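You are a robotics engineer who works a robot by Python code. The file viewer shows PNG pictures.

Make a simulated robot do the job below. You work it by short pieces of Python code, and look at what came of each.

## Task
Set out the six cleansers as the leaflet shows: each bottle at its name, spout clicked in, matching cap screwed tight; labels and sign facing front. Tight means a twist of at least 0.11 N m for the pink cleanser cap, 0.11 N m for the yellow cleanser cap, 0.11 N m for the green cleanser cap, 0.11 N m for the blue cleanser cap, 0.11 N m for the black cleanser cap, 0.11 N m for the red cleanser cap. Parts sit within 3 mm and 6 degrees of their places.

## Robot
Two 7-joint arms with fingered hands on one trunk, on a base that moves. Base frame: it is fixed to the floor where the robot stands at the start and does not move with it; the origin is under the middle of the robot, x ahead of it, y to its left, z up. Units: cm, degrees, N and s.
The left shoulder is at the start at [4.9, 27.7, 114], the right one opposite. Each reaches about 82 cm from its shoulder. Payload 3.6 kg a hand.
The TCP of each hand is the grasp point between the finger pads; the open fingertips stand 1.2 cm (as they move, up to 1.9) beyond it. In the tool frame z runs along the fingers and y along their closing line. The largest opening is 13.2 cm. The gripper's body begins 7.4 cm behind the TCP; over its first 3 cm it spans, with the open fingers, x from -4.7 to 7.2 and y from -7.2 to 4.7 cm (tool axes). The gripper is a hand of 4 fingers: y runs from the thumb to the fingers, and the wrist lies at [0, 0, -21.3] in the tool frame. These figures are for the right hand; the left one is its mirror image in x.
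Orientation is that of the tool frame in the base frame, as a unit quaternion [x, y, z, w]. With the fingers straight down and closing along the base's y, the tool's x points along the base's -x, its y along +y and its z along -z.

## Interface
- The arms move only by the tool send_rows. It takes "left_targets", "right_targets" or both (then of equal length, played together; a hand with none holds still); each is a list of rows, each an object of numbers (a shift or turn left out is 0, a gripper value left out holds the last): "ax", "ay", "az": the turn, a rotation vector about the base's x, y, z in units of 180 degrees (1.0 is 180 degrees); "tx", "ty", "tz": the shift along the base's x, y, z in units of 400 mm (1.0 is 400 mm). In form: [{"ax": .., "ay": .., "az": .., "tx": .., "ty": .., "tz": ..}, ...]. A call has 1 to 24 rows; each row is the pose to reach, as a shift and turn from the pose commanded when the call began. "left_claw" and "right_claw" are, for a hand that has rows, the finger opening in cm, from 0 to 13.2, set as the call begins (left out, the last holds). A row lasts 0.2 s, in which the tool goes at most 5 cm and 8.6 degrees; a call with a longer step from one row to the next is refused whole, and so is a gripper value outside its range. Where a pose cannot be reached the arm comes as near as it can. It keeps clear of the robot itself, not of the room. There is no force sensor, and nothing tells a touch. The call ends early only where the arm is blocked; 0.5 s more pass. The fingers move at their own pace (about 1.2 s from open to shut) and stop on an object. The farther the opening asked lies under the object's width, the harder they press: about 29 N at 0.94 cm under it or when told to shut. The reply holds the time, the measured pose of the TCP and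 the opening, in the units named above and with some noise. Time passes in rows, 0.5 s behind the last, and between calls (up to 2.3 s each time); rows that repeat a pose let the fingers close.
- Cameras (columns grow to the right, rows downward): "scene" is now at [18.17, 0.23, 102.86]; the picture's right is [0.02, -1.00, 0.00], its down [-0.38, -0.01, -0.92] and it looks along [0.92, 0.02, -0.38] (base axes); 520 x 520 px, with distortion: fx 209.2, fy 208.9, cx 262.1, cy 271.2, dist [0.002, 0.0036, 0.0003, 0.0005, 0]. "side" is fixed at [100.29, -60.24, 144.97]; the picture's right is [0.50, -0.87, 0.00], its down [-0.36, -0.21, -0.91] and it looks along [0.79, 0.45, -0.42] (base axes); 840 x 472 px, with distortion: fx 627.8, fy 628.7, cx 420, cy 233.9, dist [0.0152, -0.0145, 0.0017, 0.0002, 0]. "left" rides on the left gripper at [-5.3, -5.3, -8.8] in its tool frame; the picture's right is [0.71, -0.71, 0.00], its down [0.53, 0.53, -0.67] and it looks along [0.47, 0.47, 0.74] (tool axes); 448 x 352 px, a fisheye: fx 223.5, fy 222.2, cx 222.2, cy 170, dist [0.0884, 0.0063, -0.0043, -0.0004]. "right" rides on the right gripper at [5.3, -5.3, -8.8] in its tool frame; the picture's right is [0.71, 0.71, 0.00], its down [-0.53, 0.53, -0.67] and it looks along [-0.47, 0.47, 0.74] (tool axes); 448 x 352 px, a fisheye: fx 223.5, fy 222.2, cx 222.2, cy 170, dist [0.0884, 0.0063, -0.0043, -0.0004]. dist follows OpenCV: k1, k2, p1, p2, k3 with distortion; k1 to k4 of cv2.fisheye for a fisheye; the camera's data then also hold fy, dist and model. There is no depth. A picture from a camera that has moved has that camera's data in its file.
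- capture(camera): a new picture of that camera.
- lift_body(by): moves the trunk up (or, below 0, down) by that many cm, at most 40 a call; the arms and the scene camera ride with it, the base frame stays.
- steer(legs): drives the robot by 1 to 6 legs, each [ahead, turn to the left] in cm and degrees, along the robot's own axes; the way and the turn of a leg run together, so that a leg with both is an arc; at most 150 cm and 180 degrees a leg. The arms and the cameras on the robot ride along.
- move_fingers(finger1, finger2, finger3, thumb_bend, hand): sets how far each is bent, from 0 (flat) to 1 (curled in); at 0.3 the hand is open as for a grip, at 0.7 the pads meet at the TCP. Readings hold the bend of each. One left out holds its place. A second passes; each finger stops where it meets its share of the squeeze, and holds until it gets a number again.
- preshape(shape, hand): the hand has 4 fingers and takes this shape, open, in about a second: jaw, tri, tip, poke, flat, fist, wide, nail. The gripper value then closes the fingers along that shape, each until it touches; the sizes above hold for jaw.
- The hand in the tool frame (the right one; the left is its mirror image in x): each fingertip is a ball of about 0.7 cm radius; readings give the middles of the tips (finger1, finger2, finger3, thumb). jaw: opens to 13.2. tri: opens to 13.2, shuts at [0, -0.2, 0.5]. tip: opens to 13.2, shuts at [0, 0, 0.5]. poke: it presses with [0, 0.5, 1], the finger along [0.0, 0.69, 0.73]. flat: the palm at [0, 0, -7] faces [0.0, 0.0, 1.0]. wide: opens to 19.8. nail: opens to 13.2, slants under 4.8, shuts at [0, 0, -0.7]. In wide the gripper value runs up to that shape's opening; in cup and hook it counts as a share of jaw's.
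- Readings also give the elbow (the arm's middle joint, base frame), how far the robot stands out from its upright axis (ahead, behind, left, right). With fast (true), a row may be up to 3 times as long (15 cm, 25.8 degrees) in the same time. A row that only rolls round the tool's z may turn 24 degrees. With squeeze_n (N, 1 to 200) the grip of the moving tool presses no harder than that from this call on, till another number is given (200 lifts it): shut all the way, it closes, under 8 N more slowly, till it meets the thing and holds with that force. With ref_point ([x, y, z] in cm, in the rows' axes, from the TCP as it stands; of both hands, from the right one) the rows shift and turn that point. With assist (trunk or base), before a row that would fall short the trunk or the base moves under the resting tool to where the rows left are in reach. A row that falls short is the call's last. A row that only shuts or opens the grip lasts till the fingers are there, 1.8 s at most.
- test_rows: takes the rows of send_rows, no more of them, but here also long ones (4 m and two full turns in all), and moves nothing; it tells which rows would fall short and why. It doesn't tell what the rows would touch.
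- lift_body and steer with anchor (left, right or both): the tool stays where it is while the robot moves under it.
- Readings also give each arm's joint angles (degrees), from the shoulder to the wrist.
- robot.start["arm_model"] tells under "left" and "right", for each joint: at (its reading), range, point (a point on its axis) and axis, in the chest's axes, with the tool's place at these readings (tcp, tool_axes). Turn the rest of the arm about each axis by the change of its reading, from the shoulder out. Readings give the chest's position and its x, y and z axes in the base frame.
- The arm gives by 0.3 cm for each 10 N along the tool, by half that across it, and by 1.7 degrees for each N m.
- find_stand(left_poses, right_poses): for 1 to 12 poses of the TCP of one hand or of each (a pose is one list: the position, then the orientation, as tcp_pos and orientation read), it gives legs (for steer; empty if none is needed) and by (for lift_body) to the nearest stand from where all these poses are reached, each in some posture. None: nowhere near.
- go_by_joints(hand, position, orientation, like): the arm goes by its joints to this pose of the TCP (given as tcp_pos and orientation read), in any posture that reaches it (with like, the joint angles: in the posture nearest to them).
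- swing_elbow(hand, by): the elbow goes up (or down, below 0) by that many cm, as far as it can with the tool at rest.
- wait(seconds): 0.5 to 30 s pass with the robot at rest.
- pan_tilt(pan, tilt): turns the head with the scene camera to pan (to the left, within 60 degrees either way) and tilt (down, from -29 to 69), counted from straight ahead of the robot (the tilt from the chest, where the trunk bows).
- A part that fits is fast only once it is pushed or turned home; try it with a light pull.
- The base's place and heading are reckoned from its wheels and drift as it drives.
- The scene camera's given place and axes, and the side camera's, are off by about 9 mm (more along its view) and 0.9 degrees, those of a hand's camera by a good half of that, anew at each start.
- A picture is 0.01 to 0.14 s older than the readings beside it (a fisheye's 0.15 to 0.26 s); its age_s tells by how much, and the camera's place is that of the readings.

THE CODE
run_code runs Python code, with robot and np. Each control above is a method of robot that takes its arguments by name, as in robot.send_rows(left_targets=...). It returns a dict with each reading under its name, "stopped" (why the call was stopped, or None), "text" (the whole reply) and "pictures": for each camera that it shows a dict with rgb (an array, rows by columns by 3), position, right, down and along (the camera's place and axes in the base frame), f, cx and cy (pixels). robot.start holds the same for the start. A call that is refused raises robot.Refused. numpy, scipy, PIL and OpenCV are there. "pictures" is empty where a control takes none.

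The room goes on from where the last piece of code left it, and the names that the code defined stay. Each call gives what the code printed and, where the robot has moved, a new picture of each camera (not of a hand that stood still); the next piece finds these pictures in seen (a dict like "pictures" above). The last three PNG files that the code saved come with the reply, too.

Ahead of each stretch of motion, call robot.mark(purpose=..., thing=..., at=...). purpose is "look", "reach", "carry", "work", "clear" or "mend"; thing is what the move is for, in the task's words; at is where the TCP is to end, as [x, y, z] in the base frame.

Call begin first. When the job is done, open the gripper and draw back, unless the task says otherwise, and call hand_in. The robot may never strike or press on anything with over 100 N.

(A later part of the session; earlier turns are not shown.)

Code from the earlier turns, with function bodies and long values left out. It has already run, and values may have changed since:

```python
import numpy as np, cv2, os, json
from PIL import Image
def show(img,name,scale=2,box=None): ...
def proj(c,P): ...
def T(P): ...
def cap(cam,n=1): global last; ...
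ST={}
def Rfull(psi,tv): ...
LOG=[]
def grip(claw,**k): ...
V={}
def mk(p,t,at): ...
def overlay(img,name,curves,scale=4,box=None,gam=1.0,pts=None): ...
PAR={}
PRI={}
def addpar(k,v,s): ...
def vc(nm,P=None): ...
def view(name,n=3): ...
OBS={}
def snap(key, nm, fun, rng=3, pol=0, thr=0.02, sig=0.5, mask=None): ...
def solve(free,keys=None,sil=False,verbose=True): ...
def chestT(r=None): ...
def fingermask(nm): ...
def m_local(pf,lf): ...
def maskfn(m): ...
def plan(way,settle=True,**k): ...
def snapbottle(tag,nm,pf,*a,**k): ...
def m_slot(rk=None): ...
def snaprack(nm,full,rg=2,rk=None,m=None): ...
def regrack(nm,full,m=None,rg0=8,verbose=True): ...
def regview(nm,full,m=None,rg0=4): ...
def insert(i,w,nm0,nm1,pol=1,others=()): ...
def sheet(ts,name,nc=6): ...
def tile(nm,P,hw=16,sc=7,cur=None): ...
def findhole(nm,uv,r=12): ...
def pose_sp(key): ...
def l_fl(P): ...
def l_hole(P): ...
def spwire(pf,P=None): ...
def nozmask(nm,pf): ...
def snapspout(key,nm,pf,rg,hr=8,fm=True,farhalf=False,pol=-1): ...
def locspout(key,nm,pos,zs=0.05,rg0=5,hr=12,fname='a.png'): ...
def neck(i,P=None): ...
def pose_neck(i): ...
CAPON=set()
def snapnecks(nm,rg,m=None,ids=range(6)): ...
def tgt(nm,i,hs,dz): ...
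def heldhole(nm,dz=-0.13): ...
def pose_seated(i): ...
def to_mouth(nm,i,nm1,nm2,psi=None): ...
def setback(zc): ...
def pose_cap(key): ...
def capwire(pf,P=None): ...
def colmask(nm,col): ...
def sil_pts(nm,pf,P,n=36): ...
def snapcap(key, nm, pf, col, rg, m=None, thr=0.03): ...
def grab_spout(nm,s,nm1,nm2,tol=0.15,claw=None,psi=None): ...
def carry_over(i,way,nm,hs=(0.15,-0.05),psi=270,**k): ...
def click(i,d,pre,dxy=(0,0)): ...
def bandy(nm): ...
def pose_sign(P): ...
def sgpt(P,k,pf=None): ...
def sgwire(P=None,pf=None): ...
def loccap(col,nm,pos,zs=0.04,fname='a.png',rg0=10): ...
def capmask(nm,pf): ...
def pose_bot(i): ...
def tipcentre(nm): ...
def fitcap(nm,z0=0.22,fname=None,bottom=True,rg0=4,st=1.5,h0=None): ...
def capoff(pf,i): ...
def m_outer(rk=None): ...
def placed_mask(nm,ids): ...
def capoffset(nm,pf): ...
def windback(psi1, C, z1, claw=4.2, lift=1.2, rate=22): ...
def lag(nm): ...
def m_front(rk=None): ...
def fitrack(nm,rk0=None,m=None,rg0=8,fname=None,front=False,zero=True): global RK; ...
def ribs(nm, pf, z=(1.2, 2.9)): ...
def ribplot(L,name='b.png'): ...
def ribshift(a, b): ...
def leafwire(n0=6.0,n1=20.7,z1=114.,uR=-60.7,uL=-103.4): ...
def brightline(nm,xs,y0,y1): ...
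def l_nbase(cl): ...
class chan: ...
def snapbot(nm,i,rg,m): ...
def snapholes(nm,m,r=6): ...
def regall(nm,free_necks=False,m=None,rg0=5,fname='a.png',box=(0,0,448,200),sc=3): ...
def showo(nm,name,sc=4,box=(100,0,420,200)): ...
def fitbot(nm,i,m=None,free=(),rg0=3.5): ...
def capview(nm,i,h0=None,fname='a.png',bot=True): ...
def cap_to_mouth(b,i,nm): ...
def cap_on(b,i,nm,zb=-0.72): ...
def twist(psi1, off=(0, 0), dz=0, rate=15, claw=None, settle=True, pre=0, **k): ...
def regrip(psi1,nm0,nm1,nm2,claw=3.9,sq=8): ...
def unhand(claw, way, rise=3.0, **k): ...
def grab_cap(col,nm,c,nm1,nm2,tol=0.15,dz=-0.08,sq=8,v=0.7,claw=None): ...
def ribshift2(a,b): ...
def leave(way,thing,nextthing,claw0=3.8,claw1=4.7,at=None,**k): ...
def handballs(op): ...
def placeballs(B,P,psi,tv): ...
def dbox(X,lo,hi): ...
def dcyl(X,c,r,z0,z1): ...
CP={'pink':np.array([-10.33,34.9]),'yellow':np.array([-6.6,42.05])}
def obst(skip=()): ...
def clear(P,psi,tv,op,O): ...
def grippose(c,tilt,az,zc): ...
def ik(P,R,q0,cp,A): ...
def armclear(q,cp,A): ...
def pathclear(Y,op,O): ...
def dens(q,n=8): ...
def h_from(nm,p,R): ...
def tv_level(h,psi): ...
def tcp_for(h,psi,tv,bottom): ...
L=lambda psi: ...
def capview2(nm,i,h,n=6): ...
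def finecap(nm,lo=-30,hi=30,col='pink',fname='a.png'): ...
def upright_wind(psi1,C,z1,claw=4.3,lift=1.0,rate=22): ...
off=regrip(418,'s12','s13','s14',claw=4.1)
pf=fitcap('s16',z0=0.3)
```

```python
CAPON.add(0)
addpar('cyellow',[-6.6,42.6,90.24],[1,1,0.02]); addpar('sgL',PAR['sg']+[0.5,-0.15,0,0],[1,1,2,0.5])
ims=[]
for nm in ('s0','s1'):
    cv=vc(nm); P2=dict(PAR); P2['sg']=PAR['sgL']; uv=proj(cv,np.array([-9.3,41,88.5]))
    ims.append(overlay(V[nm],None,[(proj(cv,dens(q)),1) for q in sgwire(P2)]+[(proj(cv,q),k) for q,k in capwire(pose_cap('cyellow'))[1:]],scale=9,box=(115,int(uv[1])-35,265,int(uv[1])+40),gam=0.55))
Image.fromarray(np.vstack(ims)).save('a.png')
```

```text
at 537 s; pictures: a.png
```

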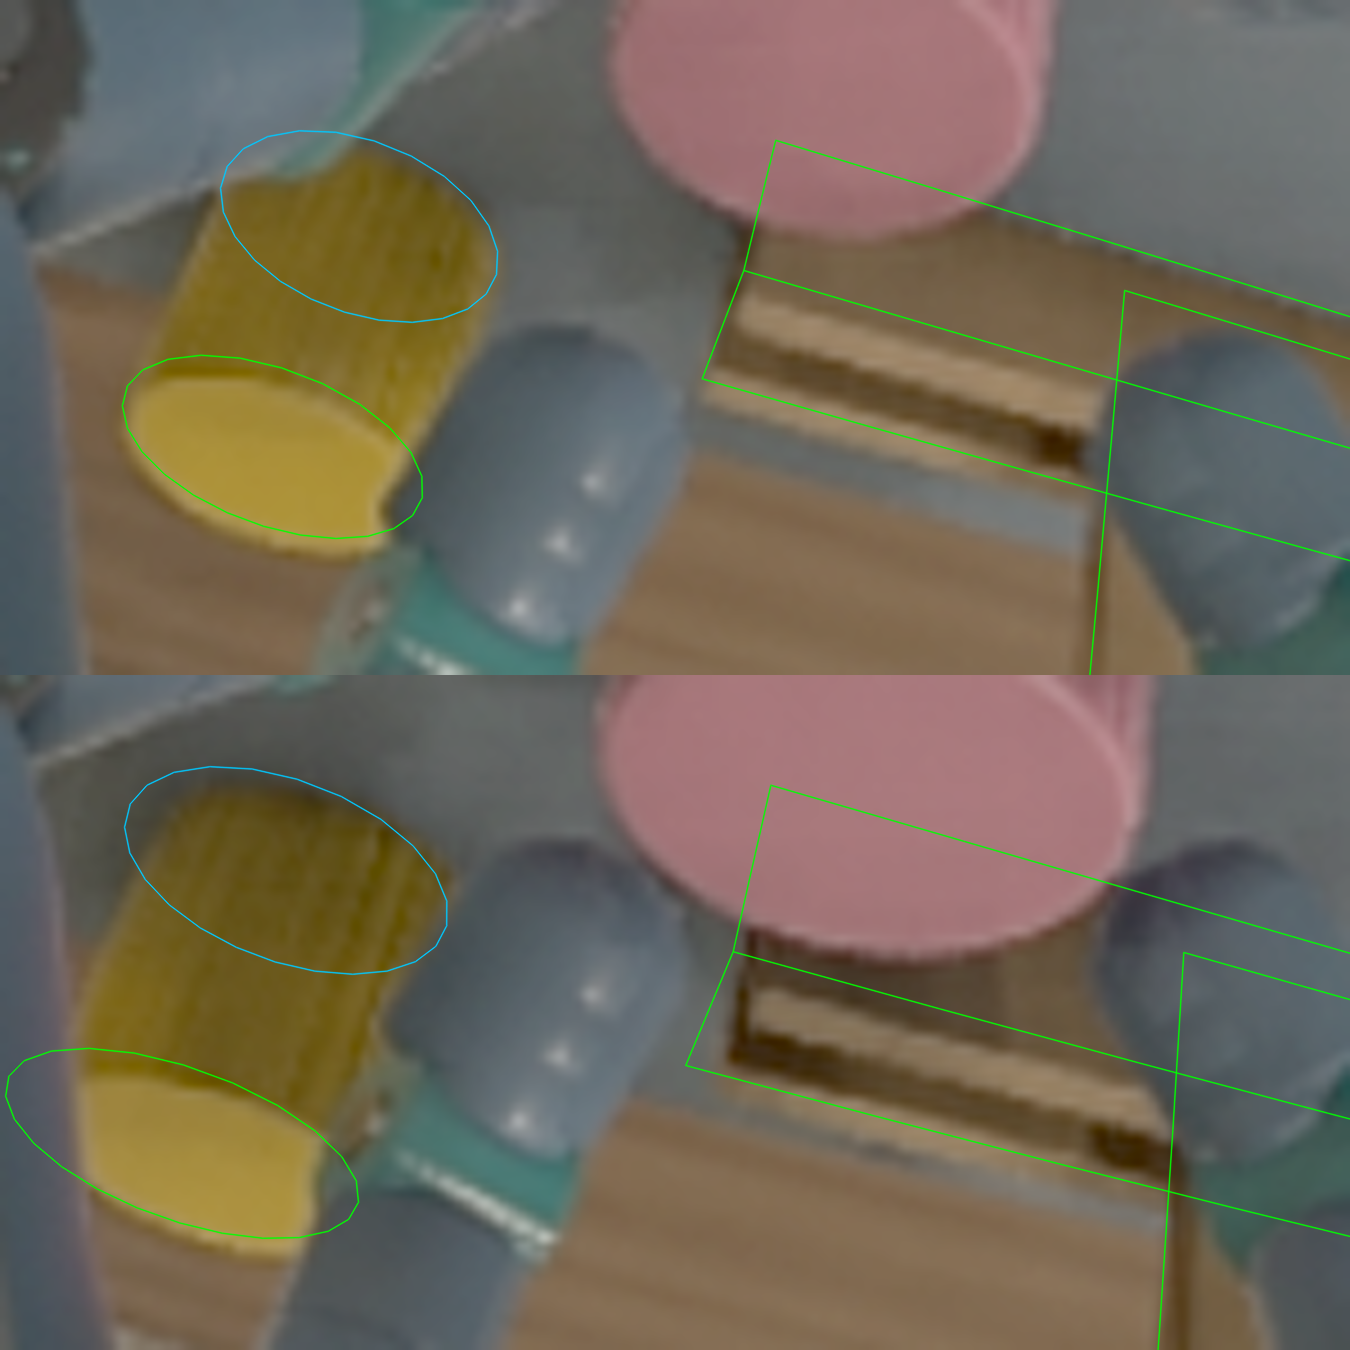

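```python
def m_caparc(key,nm,deg,kind):
    pf=pose_cap(key); p,R=pf(PAR); cl=vc(nm)['position']-p; a0=np.arctan2(cl[1],cl[0]); ang=a0+np.radians(deg); O=np.c_[np.cos(ang),np.sin(ang),0*ang]; Tn=np.c_[-np.sin(ang),np.cos(ang),0*ang]
    def lf(P):
        d=P['capd']; r,z={'t':(d[0]-0.05,0.04),'n':(d[0]-0.08,0.02),'b':(d[0],d[1])}[kind]; return O*r-[0,0,z],O,Tn
    return m_local(pf,lf)
def m_capside(key,nm,sg,zs):
    pf=pose_cap(key); p,R=pf(PAR); cl=vc(nm)['position']-p; a=np.arctan2(cl[1],cl[0])+sg*np.arccos(1.62/np.hypot(*cl[:2])); O=np.tile([np.cos(a),np.sin(a),0],(len(zs),1))
    return m_local(pf,lambda P:(O*1.62-np.c_[0*zs,0*zs,zs],O,np.tile([0,0,1.],(len(zs),1))))
def m_sg(key,a,b,t,out,pf=None):
    def f(P):
        Q=dict(P); Q['sg']=P[key] if key else P['sg']; A_,B_=sgpt(Q,a,pf),sgpt(Q,b,pf); X=A_+np.outer(t,B_-A_); return X,np.tile(np.array(out,float),(len(t),1)),np.tile((B_-A_)/np.linalg.norm(B_-A_),(len(t),1))
    return f
addpar('cyellow',[-6.7,43.0,90.24],[1,1,0.02]); addpar('cpink',[-10.45,35.15,90.24],[1,1,0.02]); PAR['sgL'][:2]=[-16.65,40.2]
def pm(nm,extra=None):
    m=fingermask(nm); return maskfn(m)
for rg in (4,2.5,1.5):
    ks=[]
    for nm in ('s0','s1'):
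        PRI['v_'+nm][1][:]=[.12,.12,.12,.15,.15,.15]; mm=pm(nm)
        for key,tag in (('cyellow','y'),('cpink','p')):
            snap(tag+'t',nm,m_caparc(key,nm,np.linspace(110,250,14),'t'),rg,-1,thr=0.012,sig=0.5,mask=mm)
            snap(tag+'n',nm,m_caparc(key,nm,np.linspace(-45,45,9),'n'),rg,-1,thr=0.008,sig=0.5,mask=mm)
            snap(tag+'b',nm,m_caparc(key,nm,np.linspace(-45,45,9),'b'),min(rg,2.5),0,thr=0.008,sig=1.0,mask=mm)
            ks+=[(nm,tag+k) for k in 'tnb']
        snap('hfu',nm,m_sg('sgL','HfRu','HfLu',np.linspace(0.03,0.25,7),[0,-1,-1]),rg,-1,thr=0.01); snap('hbu',nm,m_sg('sgL','HbRu','HbLu',np.linspace(0.05,0.27,7),[0,1,1]),rg,-1,thr=0.008)
        snap('hr',nm,m_sg('sgL','HfRu','HbRu',np.linspace(0,0.3,3),[1,0,0]),rg+1,-1,thr=0.01)
        snap('pr',nm,m_sg('sgL','PfRd','PfRu',np.linspace(0.28,0.48,7),[1,0,0]),rg,0,thr=0.01,sig=1.5)
        ks+=[(nm,k) for k in('hfu','hbu','hr','pr')]
    snap('hfd','s0',m_sg('sgL','HfRd','HfLd',np.linspace(0.25,0.6,8),[0,-1,-1]),rg,0,thr=0.008); ks+=[('s0','hfd')]
    solve(['cyellow','cpink','sgL','v_s0','v_s1'],ks,verbose=2 if rg==1.5 else False)
ims=[]
for nm in ('s0','s1'):
    cv=vc(nm); P2=dict(PAR); P2['sg']=PAR['sgL']; uv=proj(cv,np.array([-9.3,41,88.5]))
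    ims.append(overlay(V[nm],None,[(proj(cv,dens(q)),1) for q in sgwire(P2)]+[(proj(cv,q),k) for kk in('cyellow','cpink') for q,k in capwire(pose_cap(kk))[1:]],scale=9,box=(115,int(uv[1])-35,265,int(uv[1])+40),gam=0.55,pts=np.vstack([OBS[k][2] for k in ks if k[0]==nm])))
Image.fromarray(np.vstack(ims)).save('a.png')
```

```text
cyellow [-6.838, 42.478, 90.238] +- [0.09, 0.11, 0.02]
  cpink [-10.469, 34.854, 90.244] +- [0.09, 0.09, 0.02]
  sgL [-16.781, 39.747, 4.225, -0.08] +- [0.09, 0.1, 0.54, 0.47]
  v_s0 [-0.119, 0.055, -0.176, -0.115, 0.164, -0.05] +- [0.08, 0.09, 0.04, 0.13, 0.14, 0.14]
  v_s1 [0.124, -0.043, -0.08, -0.104, -0.082, 0.041] +- [0.08, 0.09, 0.04, 0.12, 0.13, 0.14]
  rms {'s0/yt': (11, 0.24), 's0/yn': (9, 0.35), 's0/yb': (8, 0.71), 's0/pt': (14, 0.22), 's0/pn': (9, 0.49), 's0/pb': (9, 0.54), 's0/hfu': (7, 0.27), 's0/hbu': (6, 0.29), 's0/hr': (3, 0.31), 's0/pr': (7, 0.2), 's1/yt': (7, 0.23), 's1/yn': (7, 0.21), 's1/yb': (8, 0.53), 's1/pt': (7, 0.26), 's1/pn': (9, 0.23), 's1/pb': (7, 0.92), 's1/hfu': (7, 0.56), 's1/hbu': (5, 0.19), 's1/hr': (3, 0.23), 's1/pr': (7, 0.21), 's0/hfd': (8, 0.69)}
at 537 s; pictures: a.png
```

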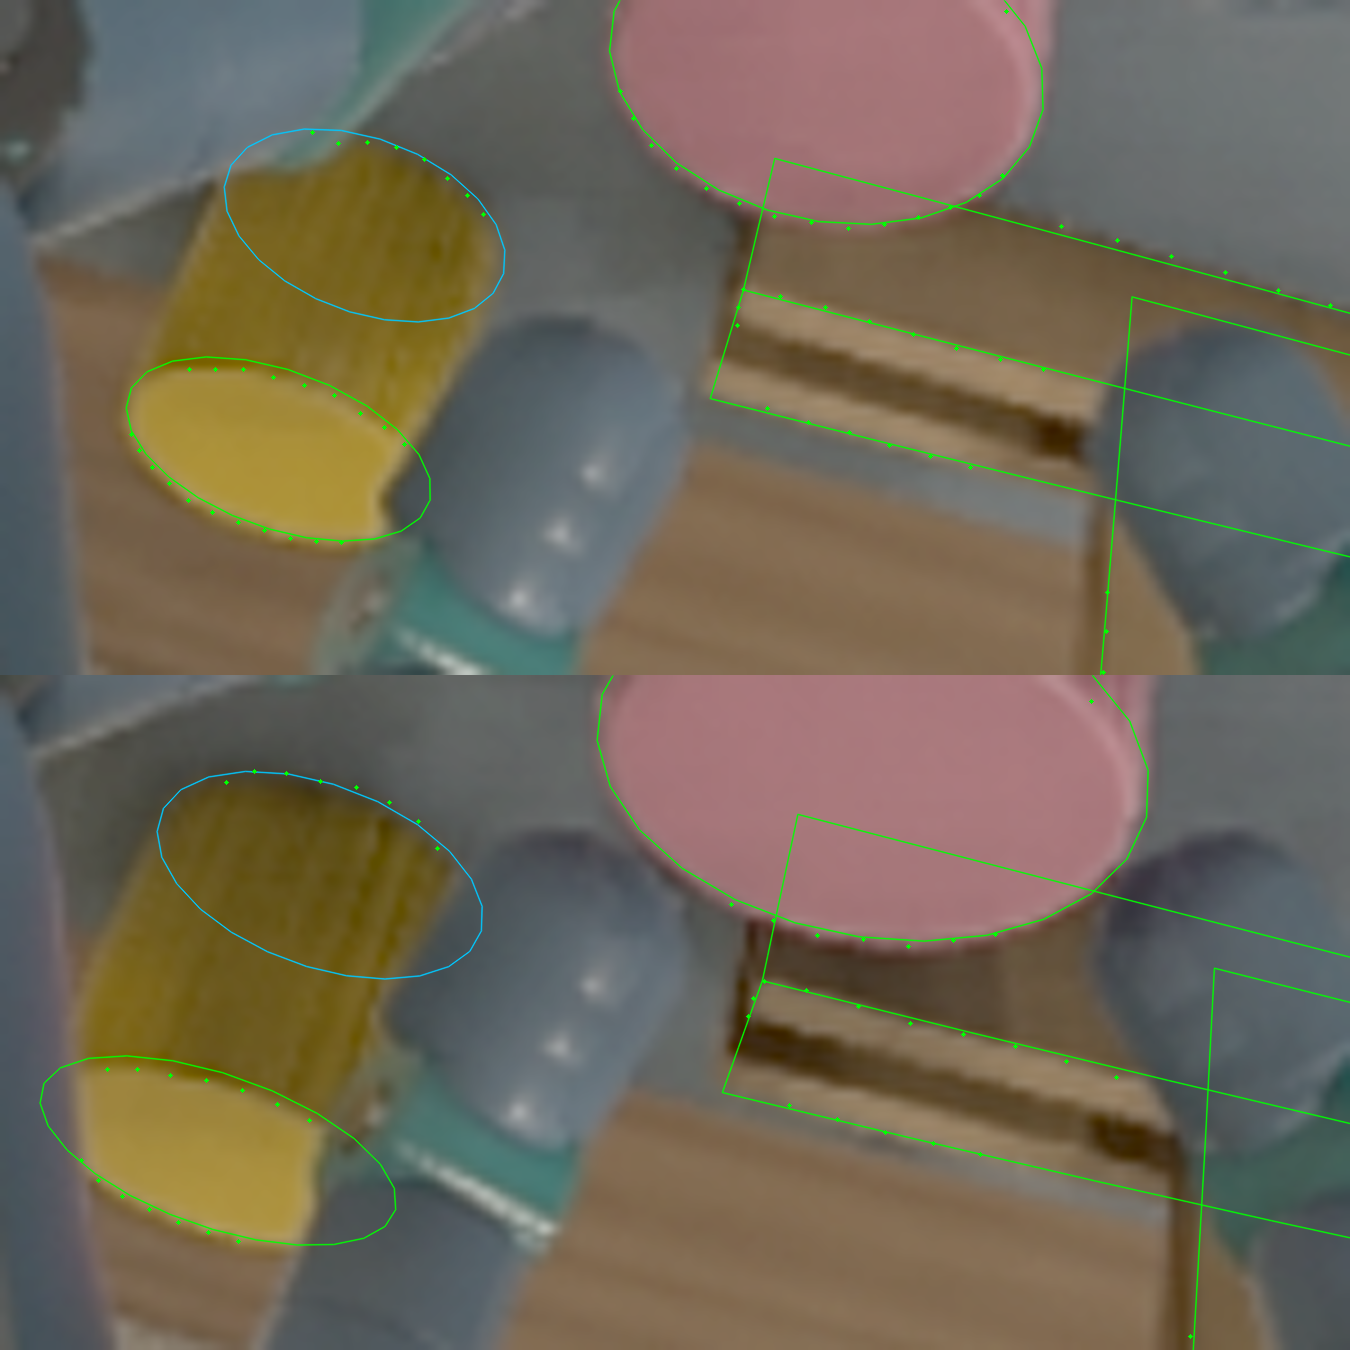

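```python
CP.pop('pink',None); CP['yellow']=np.array([-6.85,42.5]); SG=np.array([-16.7,40.0])
res=[]; O=obst(['mat','yellow']); Oy={'yellow':obst()['yellow']}
for tilt in (12,15,18,21,24,27):
  for az in range(250,305,5):
    for psi in range(85,135,5):
        P,tv,ax=grippose(CP['yellow'],tilt,az,89.3)
        c0=clear(P,psi,tv,4.4,O); c1=clear(P+[0.1,-0.35,2.3],psi,tv,4.4,O)
        c0['wall']-=0.3; c1['wall']-=0.3
        res.append((min(min(c0.values()),min(c1.values())),tilt,az,psi))
res.sort(reverse=True)
cp,A=chestT()
for T_ in (12,15,18,21,24,27):
  for c,tilt,az,psi in [r for r in res if r[1]==T_][:3]:
    P,tv,ax=grippose(CP['yellow'],tilt,az,89.3); s=''
    for dz in (8,12,16,20):
        q,e,pts=ik(P,Rfull(psi,tv),[-40,50,28,50,-105,70,100],cp-[0,0,dz],A); s+=' | %d: q4 %.0f e %.1f'%(dz,q[3],e)
    print(round(c,2),tilt,az,psi,clear(P,psi,tv,4.4,obst()),s)
```

```text
0.16 12 300 115 {'board': 0.52, 'post': 3.59, 'holder': 1.94, 'mat': 0.92, 'wall': 0.68, 'yellow': 0.44}  | 8: q4 19 e 3.6 | 12: q4 5 e 3.3 | 16: q4 10 e 2.5 | 20: q4 14 e 2.5
0.16 12 300 95 {'board': 0.52, 'post': 4.09, 'holder': 1.06, 'mat': 0.81, 'wall': 0.68, 'yellow': 0.42}  | 8: q4 18 e 3.7 | 12: q4 5 e 3.3 | 16: q4 8 e 2.8 | 20: q4 13 e 2.4
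0.13 12 300 110 {'board': 0.55, 'post': 4.0, 'holder': 1.69, 'mat': 0.89, 'wall': 0.68, 'yellow': 0.44}  | 8: q4 18 e 3.7 | 12: q4 5 e 3.3 | 16: q4 9 e 2.6 | 20: q4 13 e 2.5
0.17 15 295 110 {'board': 0.56, 'post': 3.85, 'holder': 1.62, 'mat': 0.81, 'wall': 0.57, 'yellow': 0.42}  | 8: q4 18 e 3.1 | 12: q4 7 e 2.7 | 16: q4 5 e 2.0 | 20: q4 17 e 1.6
0.17 15 295 90 {'board': 0.56, 'post': 3.75, 'holder': 0.83, 'mat': 0.67, 'wall': 0.57, 'yellow': 0.39}  | 8: q4 18 e 3.1 | 12: q4 5 e 2.6 | 16: q4 9 e 2.0 | 20: q4 14 e 1.7
0.14 15 295 115 {'board': 0.53, 'post': 3.45, 'holder': 1.88, 'mat': 0.85, 'wall': 0.57, 'yellow': 0.43}  | 8: q4 5 e 3.4 | 12: q4 7 e 2.7 | 16: q4 13 e 2.0 | 20: q4 17 e 1.6
0.16 18 290 110 {'board': 0.56, 'post': 3.68, 'holder': 1.53, 'mat': 0.75, 'wall': 0.65, 'yellow': 0.41}  | 8: q4 5 e 2.7 | 12: q4 9 e 1.8 | 16: q4 14 e 1.2 | 20: q4 5 e 0.8
0.16 18 290 90 {'board': 0.56, 'post': 3.78, 'holder': 0.73, 'mat': 0.57, 'wall': 0.65, 'yellow': 0.36}  | 8: q4 18 e 2.4 | 12: q4 6 e 1.8 | 16: q4 13 e 1.2 | 20: q4 17 e 0.7
0.15 18 290 105 {'board': 0.59, 'post': 4.1, 'holder': 1.27, 'mat': 0.69, 'wall': 0.65, 'yellow': 0.4}  | 8: q4 5 e 2.7 | 12: q4 8 e 1.8 | 16: q4 13 e 1.2 | 20: q4 7 e 0.8
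0.12 21 285 105 {'board': 0.55, 'post': 3.87, 'holder': 1.17, 'mat': 0.65, 'wall': 0.93, 'yellow': 0.39}  | 8: q4 6 e 1.8 | 12: q4 10 e 0.8 | 16: q4 13 e 0.2 | 20: q4 21 e 0.0
0.12 21 285 85 {'board': 0.55, 'post': 3.39, 'holder': 0.49, 'mat': 0.44, 'wall': 0.93, 'yellow': 0.32}  | 8: q4 5 e 1.8 | 12: q4 7 e 0.9 | 16: q4 13 e 0.2 | 20: q4 21 e 0.0
0.09 21 285 120 {'board': 0.59, 'post': 2.76, 'holder': 1.69, 'mat': 0.48, 'wall': 0.7, 'yellow': 0.34}  | 8: q4 9 e 1.8 | 12: q4 14 e 0.9 | 16: q4 9 e 0.2 | 20: q4 21 e 0.0
0.26 24 285 115 {'board': 0.83, 'post': 3.03, 'holder': 1.71, 'mat': 0.41, 'wall': 0.66, 'yellow': 0.31}  | 8: q4 9 e 1.4 | 12: q4 14 e 0.5 | 16: q4 22 e 0.0 | 20: q4 28 e 0.0
0.26 24 285 100 {'board': 0.76, 'post': 4.13, 'holder': 0.88, 'mat': 0.48, 'wall': 0.66, 'yellow': 0.34}  | 8: q4 6 e 1.4 | 12: q4 14 e 0.5 | 16: q4 22 e 0.0 | 20: q4 28 e 0.0
0.26 24 285 95 {'board': 0.83, 'post': 4.12, 'holder': 0.68, 'mat': 0.41, 'wall': 0.66, 'yellow': 0.31}  | 8: q4 6 e 1.4 | 12: q4 17 e 0.4 | 16: q4 22 e 0.0 | 20: q4 28 e 0.0
0.23 27 280 115 {'board': 0.71, 'post': 2.82, 'holder': 1.66, 'mat': 0.24, 'wall': 1.23, 'yellow': 0.25}  | 8: q4 13 e 0.4 | 12: q4 28 e 0.0 | 16: q4 35 e 0.0 | 20: q4 40 e 0.0
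0.23 27 280 110 {'board': 0.76, 'post': 3.17, 'holder': 1.35, 'mat': 0.3, 'wall': 1.23, 'yellow': 0.27}  | 8: q4 9 e 0.4 | 12: q4 28 e 0.0 | 16: q4 35 e 0.0 | 20: q4 40 e 0.0
0.23 27 280 95 {'board': 0.71, 'post': 3.94, 'holder': 0.56, 'mat': 0.37, 'wall': 1.23, 'yellow': 0.3}  | 8: q4 8 e 0.4 | 12: q4 28 e 0.0 | 16: q4 35 e 0.0 | 20: q4 40 e 0.0
at 537 s; pictures: none, as the robot has not moved
```

```python
res=[]
for tilt in (27,30,33,36,39):
  for az in range(265,295,4):
    for dpsi in (-10,-5,0,5,10):
        psi=az-180+dpsi; P,tv,ax=grippose(CP['yellow'],tilt,az,89.35)
        c0=clear(P,psi,tv,4.6,O); c1=clear(P+[0.15,-0.7,1.9],psi,tv,4.6,O)
        c0['wall']-=0.3; c1['wall']-=0.3
        res.append((min(min(c0.values()),min(c1.values())),tilt,az,psi))
res.sort(reverse=True)
for T_ in (27,30,33,36,39):
  for c,tilt,az,psi in [r for r in res if r[1]==T_][:3]:
    P,tv,ax=grippose(CP['yellow'],tilt,az,89.35); s=''
    for dz in (6,9,12,15):
        q,e,pts=ik(P,Rfull(psi,tv),[-40,50,28,50,-105,70,100],cp-[0,0,dz],A); s+=' | %d: q4 %.0f e %.1f'%(dz,q[3],e)
    print(round(c,2),tilt,az,psi,clear(P,psi,tv,4.6,obst()),'up',clear(P+[0.15,-0.7,1.9],psi,tv,4.6,obst())['yellow'],s)
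sd=cap('side',3); show(sd,'a.png',8,(0,130,130,330))
```

```text
0.48 27 281 111 {'board': 0.79, 'post': 3.09, 'holder': 1.39, 'mat': 0.31, 'wall': 1.06, 'yellow': 0.36} up 0.94  | 6: q4 8 e 1.1 | 9: q4 14 e 0.2 | 12: q4 26 e 0.0 | 15: q4 33 e 0.0
0.47 27 281 106 {'board': 0.88, 'post': 3.47, 'holder': 1.08, 'mat': 0.39, 'wall': 1.06, 'yellow': 0.39} up 0.94  | 6: q4 7 e 1.1 | 9: q4 14 e 0.2 | 12: q4 26 e 0.0 | 15: q4 33 e 0.0
0.38 27 281 91 {'board': 0.79, 'post': 3.89, 'holder': 0.38, 'mat': 0.31, 'wall': 1.06, 'yellow': 0.36} up 0.92  | 6: q4 5 e 1.1 | 9: q4 8 e 0.2 | 12: q4 26 e 0.0 | 15: q4 33 e 0.0
0.57 30 277 102 {'board': 0.85, 'post': 3.5, 'holder': 0.77, 'mat': 0.28, 'wall': 1.62, 'yellow': 0.35} up 0.86  | 6: q4 11 e 0.1 | 9: q4 29 e 0.0 | 12: q4 37 e 0.0 | 15: q4 42 e 0.0
0.42 30 281 111 {'board': 1.01, 'post': 3.0, 'holder': 1.38, 'mat': 0.2, 'wall': 0.87, 'yellow': 0.32} up 0.9  | 6: q4 5 e 0.8 | 9: q4 19 e 0.0 | 12: q4 31 e 0.0 | 15: q4 37 e 0.0
0.42 30 281 106 {'board': 1.06, 'post': 3.37, 'holder': 1.06, 'mat': 0.28, 'wall': 0.87, 'yellow': 0.35} up 0.89  | 6: q4 8 e 0.8 | 9: q4 19 e 0.0 | 12: q4 31 e 0.0 | 15: q4 37 e 0.0
0.72 33 277 102 {'board': 1.08, 'post': 3.41, 'holder': 0.72, 'mat': 0.18, 'wall': 1.5, 'yellow': 0.31} up 0.81  | 6: q4 20 e 0.0 | 9: q4 33 e 0.0 | 12: q4 40 e 0.0 | 15: q4 45 e 0.0
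0.66 33 277 107 {'board': 1.08, 'post': 3.07, 'holder': 1.05, 'mat': 0.09, 'wall': 1.5, 'yellow': 0.26} up 0.81  | 6: q4 20 e 0.0 | 9: q4 33 e 0.0 | 12: q4 40 e 0.0 | 15: q4 45 e 0.0
0.42 33 277 97 {'board': 1.15, 'post': 3.76, 'holder': 0.42, 'mat': 0.27, 'wall': 1.5, 'yellow': 0.35} up 0.81  | 6: q4 20 e 0.0 | 9: q4 33 e 0.0 | 12: q4 40 e 0.0 | 15: q4 45 e 0.0
0.94 36 277 107 {'board': 1.48, 'post': 2.97, 'holder': 1.03, 'mat': -0.01, 'wall': 1.39, 'yellow': 0.21} up 0.75  | 6: q4 25 e 0.0 | 9: q4 36 e 0.0 | 12: q4 43 e 0.0 | 15: q4 47 e 0.0
0.69 36 277 102 {'board': 1.43, 'post': 3.33, 'holder': 0.69, 'mat': 0.08, 'wall': 1.39, 'yellow': 0.26} up 0.76  | 6: q4 25 e 0.0 | 9: q4 36 e 0.0 | 12: q4 43 e 0.0 | 15: q4 47 e 0.0
0.69 36 273 103 {'board': 1.21, 'post': 3.06, 'holder': 0.72, 'mat': -0.01, 'wall': 2.28, 'yellow': 0.21} up 0.72  | 6: q4 33 e 0.0 | 9: q4 41 e 0.0 | 12: q4 47 e 0.0 | 15: q4 51 e 0.0
0.83 39 277 107 {'board': 1.93, 'post': 2.89, 'holder': 1.02, 'mat': -0.12, 'wall': 1.28, 'yellow': 0.15} up 0.68  | 6: q4 29 e 0.0 | 9: q4 38 e 0.0 | 12: q4 45 e 0.0 | 15: q4 49 e 0.0
0.71 39 273 103 {'board': 1.65, 'post': 2.99, 'holder': 0.71, 'mat': -0.12, 'wall': 2.23, 'yellow': 0.15} up 0.65  | 6: q4 36 e 0.0 | 9: q4 44 e 0.0 | 12: q4 49 e 0.0 | 15: q4 53 e 0.0
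0.68 39 277 102 {'board': 1.84, 'post': 3.24, 'holder': 0.68, 'mat': -0.02, 'wall': 1.28, 'yellow': 0.21} up 0.7  | 6: q4 28 e 0.0 | 9: q4 38 e 0.0 | 12: q4 45 e 0.0 | 15: q4 49 e 0.0
at 537 s; pictures: a.png
```

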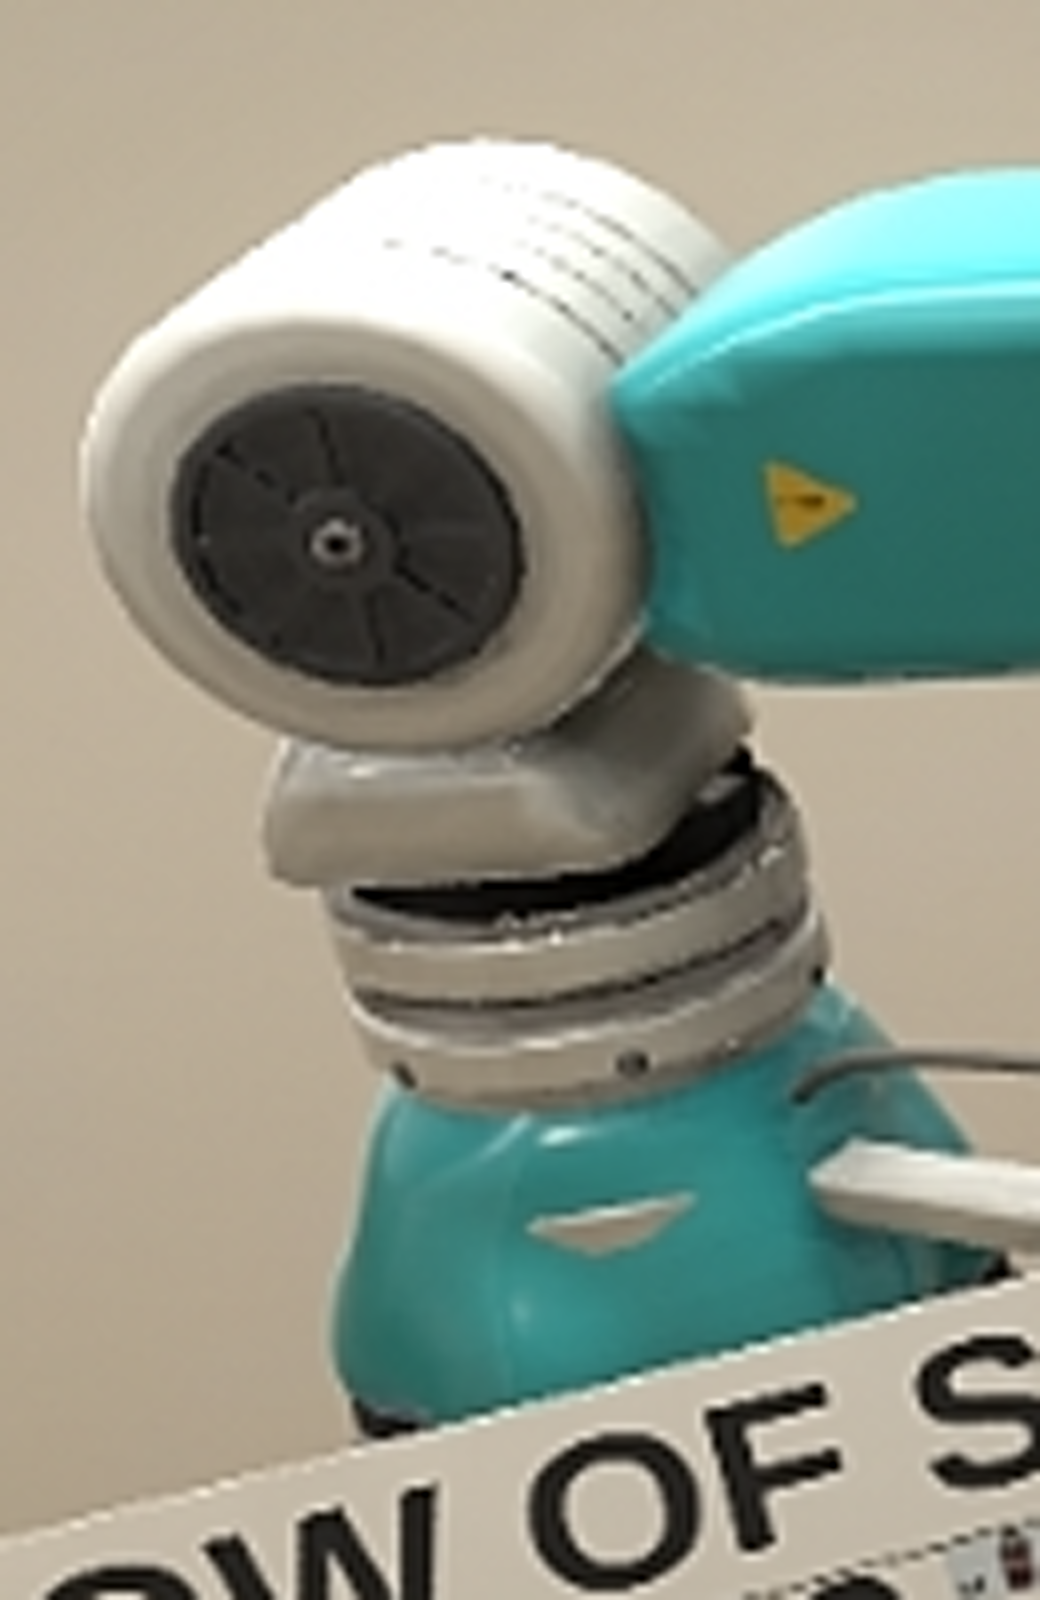

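```python
TI,AZ,PS=32,277,102
Py,tvy,axy=grippose(CP['yellow'],TI,AZ,89.3); print(Py,clear(Py,PS,tvy,4.6,obst()))
app=[(0.1,-6,2.6),(0.1,-3,1.6),(0.08,-1.7,1.3),(0.03,-0.7,0.8),(0,0,0)]
Ya=np.array([np.r_[Py+d,PS,tvy] for d in app]); print(pathclear(Ya,4.6,obst()))
for y in Ya: print(clear(y[:3],PS,tvy,4.6,obst()))
S=Py+[-0.5,-7,3.0+12]
print('stage',S,clear(S,PS,tvy,4.6,obst()),pathclear(np.array([np.r_[S,PS,tvy],np.r_[S-[0,0,12],PS,tvy]]),4.6,obst()))
way=[(-88,31.3,106.5,150),(-78,31,108.3,166),(-58,30.5,108,150,tvy*0.1),(-35,30.5,106.5,125,tvy*0.55),(-15,32,105.3,106,tvy*0.95),(S[0]-1.2,S[1]-0.9,S[2],PS,tvy),(S[0],S[1],S[2],PS,tvy)]
Y,k0=unhand(4.2,way,v=4.0,ve=1.2); print(pathclear(Y,4.6,obst()))
print(robot.start['stands out'],robot.start['trunk travel left (down, up)'])
```

```text
[-6.82 42.24 89.72] {'board': 1.01, 'post': 3.44, 'holder': 0.72, 'mat': 0.16, 'wall': 1.54, 'yellow': 0.32}
{'board': 0.95, 'post': 2.78, 'holder': 0.72, 'mat': 0.16, 'wall': 1.44, 'yellow': 0.29}
{'board': 3.08, 'post': 3.64, 'holder': 3.71, 'mat': 2.76, 'wall': 1.44, 'yellow': 3.07}
{'board': 1.69, 'post': 2.79, 'holder': 2.13, 'mat': 1.76, 'wall': 1.44, 'yellow': 1.1}
{'board': 1.21, 'post': 2.87, 'holder': 1.53, 'mat': 1.46, 'wall': 1.46, 'yellow': 0.78}
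{'board': 0.95, 'post': 3.16, 'holder': 1.08, 'mat': 0.96, 'wall': 1.51, 'yellow': 0.44}
{'board': 1.01, 'post': 3.44, 'holder': 0.72, 'mat': 0.16, 'wall': 1.54, 'yellow': 0.32}
stage [ -7.32  35.24 104.72] {'board': 2.06, 'post': 6.29, 'holder': 14.64, 'mat': 15.16, 'wall': 2.04, 'yellow': 13.97} {'board': 1.98, 'post': 3.86, 'holder': 4.26, 'mat': 3.16, 'wall': 2.04, 'yellow': 3.88}
rows 31
{'board': 2.06, 'post': 5.82, 'holder': 14.64, 'mat': 11.99, 'wall': 2.04, 'yellow': 13.97}
[52.9, 25.1, 53.0, 51.2] [-40.0, 27.6]
at 537 s; pictures: scene, side
```

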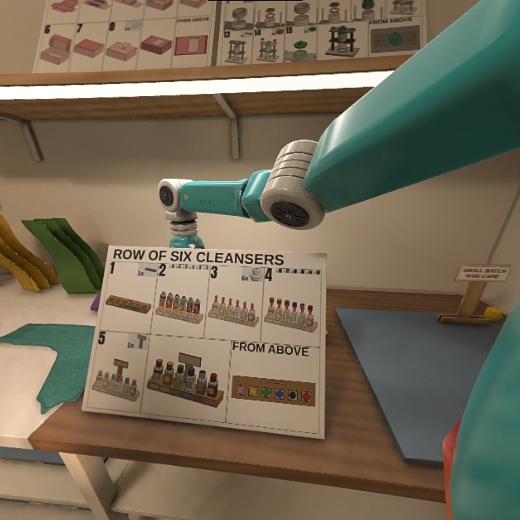

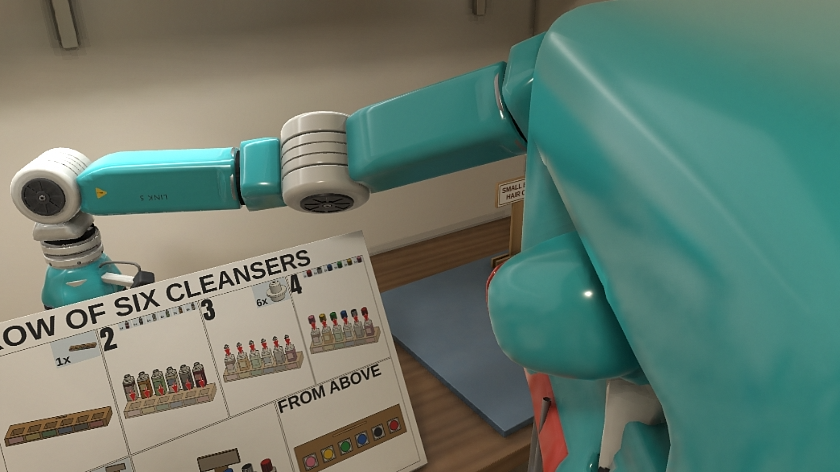

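```python
S=Py+[-1.5,-9.3,3.2+12]
way=[(-88,31.3,106.5,150),(-78,31,108.3,166),(-58,30.5,108,150,tvy*0.1),(-35,30.3,106.5,125,tvy*0.55),(-16,31,105.3,106,tvy*0.95),(S[0]-1.2,S[1]-0.5,S[2],PS,tvy),(S[0],S[1],S[2],PS,tvy)]
leave(way,'pink cleanser cap','yellow cleanser cap',claw0=4.2,claw1=4.6,at=Py,v=4.2,ve=1.2)
print(chestT()[0],[ (np.round(s['right_joint angles']).astype(int).tolist(),T(s['right_elbow']).round()) for c_,s in LOG[-3:]])
```

```text
rows 29
t 543.5 tcp [ -8.34  33.18 104.73] psi 103.1 err [-0.02  0.24 -0.19] [-0.1  0.   0.2] w 4.63 elbow [-19.  -4. 120.] q [-48, 38, 74, 76, -108, 70, 102] 
[-62.3  -31.23 133.82] [([59, 30, -30, 41, -131, 91, 160], array([-66.,  17., 123.])), ([57, 38, -30, 57, -126, 100, 151], array([-63.,  20., 124.])), ([-48, 38, 74, 76, -108, 70, 102], array([-19.,  -4., 120.]))]
at 544 s; pictures: scene, right, side
```

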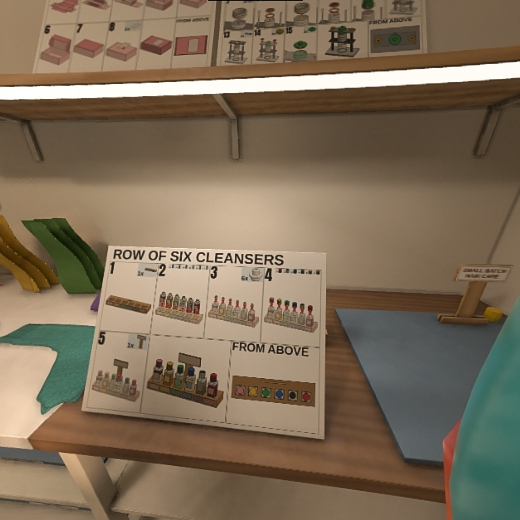

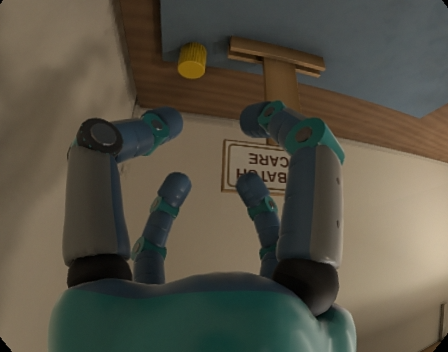

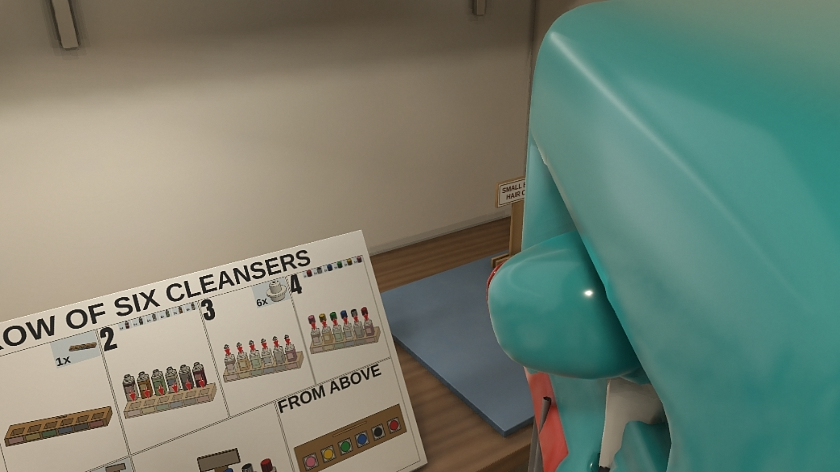

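```python
view('t0',8)
P2=dict(PAR); P2['sg']=np.array([-16.7,39.9,2.0,0]); cv=vc('t0')
overlay(V['t0'],'a.png',[(proj(cv,dens(q)),1) for q in sgwire(P2)]+[(proj(cv,q),k) for q,k in capwire(pose_cap('cyellow'))[1:]],scale=7,box=(160,25,340,205),gam=0.55)
```

```text
at 544 s; pictures: a.png
```

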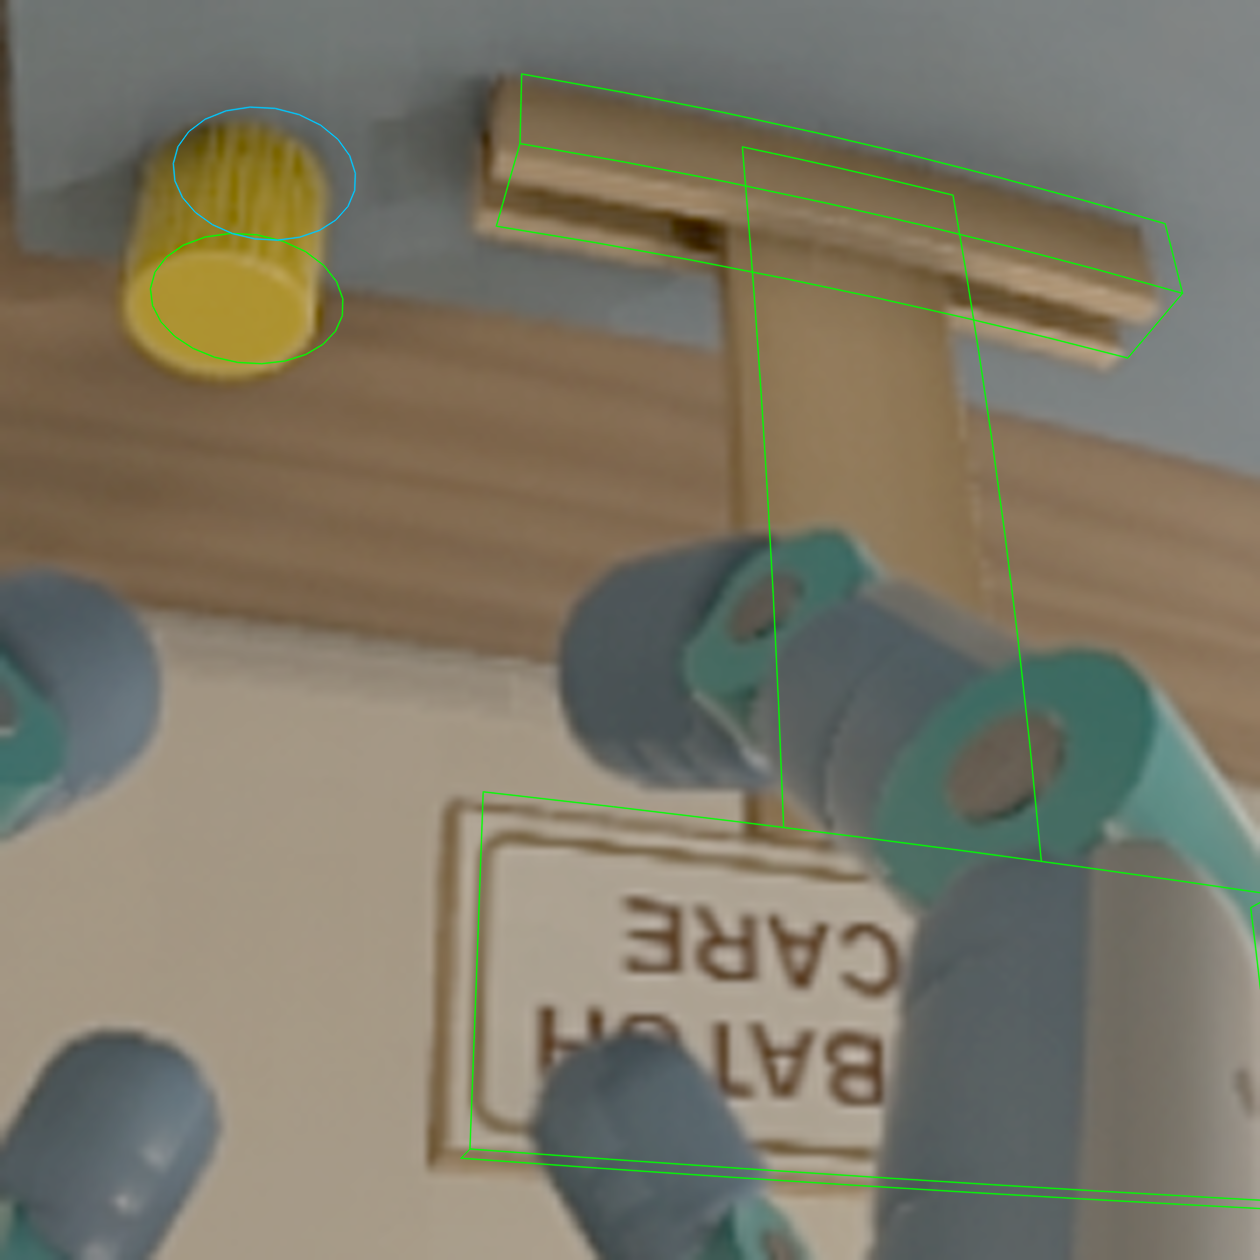

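```python
nm='t0'; PRI['v_t0'][1][:]=[.25,.25,.2,.25,.25,.25]; PAR['v_t0'][:3]=[-0.35,-0.1,-0.2]; PAR['sgL'][:]=[-16.7,39.9,2.0,0]; mm=maskfn(fingermask(nm))
ks0=[k for k in OBS if k[0] in('s0','s1') and k[1] in('yt','yn','yb','pt','pn','pb','hfu','hbu','hr','hfd')]
for rg in (4,2.5,1.5):
    snap('yt',nm,m_caparc('cyellow',nm,np.linspace(100,260,14),'t'),rg,-1,thr=0.012,sig=0.4)
    snap('yn',nm,m_caparc('cyellow',nm,np.linspace(-45,45,9),'n'),min(rg,2.5),-1,thr=0.008,sig=0.7)
    snap('hfu',nm,m_sg('sgL','HfRu','HfLu',np.linspace(0.03,0.97,14),[0,-1,-1]),min(rg,2.5),-1,thr=0.01)
    snap('hbu',nm,m_sg('sgL','HbRu','HbLu',np.r_[np.linspace(0.03,0.27,5),np.linspace(0.75,0.97,5)],[0,1,1]),min(rg,2.5),-1,thr=0.008)
    snap('hl',nm,m_sg('sgL','HfLu','HfLd',np.linspace(0.1,0.8,4),[-1,0,0]),rg,0,thr=0.008)
    snap('hr',nm,m_sg('sgL','HfRu','HbRu',np.linspace(0,0.2,2),[1,0,0]),rg,-1,thr=0.008)
    snap('br',nm,m_sg('sgL','BfRd','BfRu',np.linspace(0.1,0.9,8),[1,0,0]),rg,1,thr=0.01)
    snap('bu',nm,m_sg('sgL','BbRu','BbLu',np.linspace(0.02,0.25,6),[0,0,1]),rg,1,thr=0.008)
    snap('bd',nm,m_sg('sgL','BfRd','BfLd',np.linspace(0.02,0.28,6),[0,0,-1]),rg,1,thr=0.008)
    snap('pl',nm,m_sg('sgL','PfLd','PfLu',np.linspace(0.25,0.5,6),[-1,0,0]),rg,0,thr=0.008,sig=1.0)
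    snap('pr',nm,m_sg('sgL','PfRd','PfRu',np.linspace(0.25,0.5,6),[1,0,0]),rg,1,thr=0.008,sig=1.0)
    ks=[k for k in OBS if k[0]==nm]
    solve(['cyellow','cpink','sgL','v_s0','v_s1','v_t0'],ks+ks0,verbose=2 if rg==1.5 else False)
P2=dict(PAR); P2['sg']=PAR['sgL']; cv=vc('t0')
overlay(V['t0'],'a.png',[(proj(cv,dens(q)),1) for q in sgwire(P2)]+[(proj(cv,q),k) for q,k in capwire(pose_cap('cyellow'))[1:]],scale=7,box=(160,25,340,205),gam=0.55,pts=np.vstack([OBS[k][2] for k in ks]))
print(sgpt(P2,'BfRd'),sgpt(P2,'HfRu'))
```

```text
cyellow [-6.824, 42.514, 90.233] +- [0.09, 0.1, 0.02]
  cpink [-10.409, 34.861, 90.242] +- [0.08, 0.09, 0.02]
  sgL [-16.687, 39.904, 2.021, 0.24] +- [0.08, 0.09, 0.33, 0.31]
  v_s0 [-0.063, 0.063, -0.181, -0.099, 0.127, -0.002] +- [0.08, 0.08, 0.04, 0.13, 0.13, 0.14]
  v_s1 [0.188, -0.028, -0.089, -0.101, -0.158, 0.067] +- [0.08, 0.08, 0.04, 0.12, 0.13, 0.14]
  v_t0 [-0.529, -0.111, -0.072, -0.293, -0.249, -0.154] +- [0.09, 0.11, 0.05, 0.21, 0.1, 0.21]
  rms {'t0/yt': (14, 0.23), 't0/yn': (9, 0.41), 't0/hfu': (14, 0.35), 't0/hbu': (10, 0.34), 't0/hl': (4, 0.14), 't0/hr': (2, 1.21), 't0/br': (8, 0.23), 't0/bu': (3, 0.47), 't0/bd': (5, 0.27), 't0/pl': (6, 0.28), 't0/pr': (6, 0.72), 's0/yt': (11, 0.34), 's0/yn': (9, 0.36), 's0/yb': (8, 0.66), 's0/pt': (14, 0.21), 's0/pn': (9, 0.51), 's0/pb': (9, 0.55), 's0/hfu': (7, 0.15), 's0/hbu': (6, 0.17), 's0/hr': (3, 0.56), 's1/yt': (7, 0.17), 's1/yn': (7, 0.27), 's1/yb': (8, 0.49), 's1/pt': (7, 0.27), 's1/pn': (9, 0.21), 's1/pb': (7, 0.94), 's1/hfu': (7, 0.54), 's1/hbu': (5, 0.13), 's1/hr': (3, 0.17), 's0/hfd': (8, 1.41)}
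[-10.58  39.77 100.05] [-10.68  39.17  88.84]
at 544 s; pictures: a.png
```

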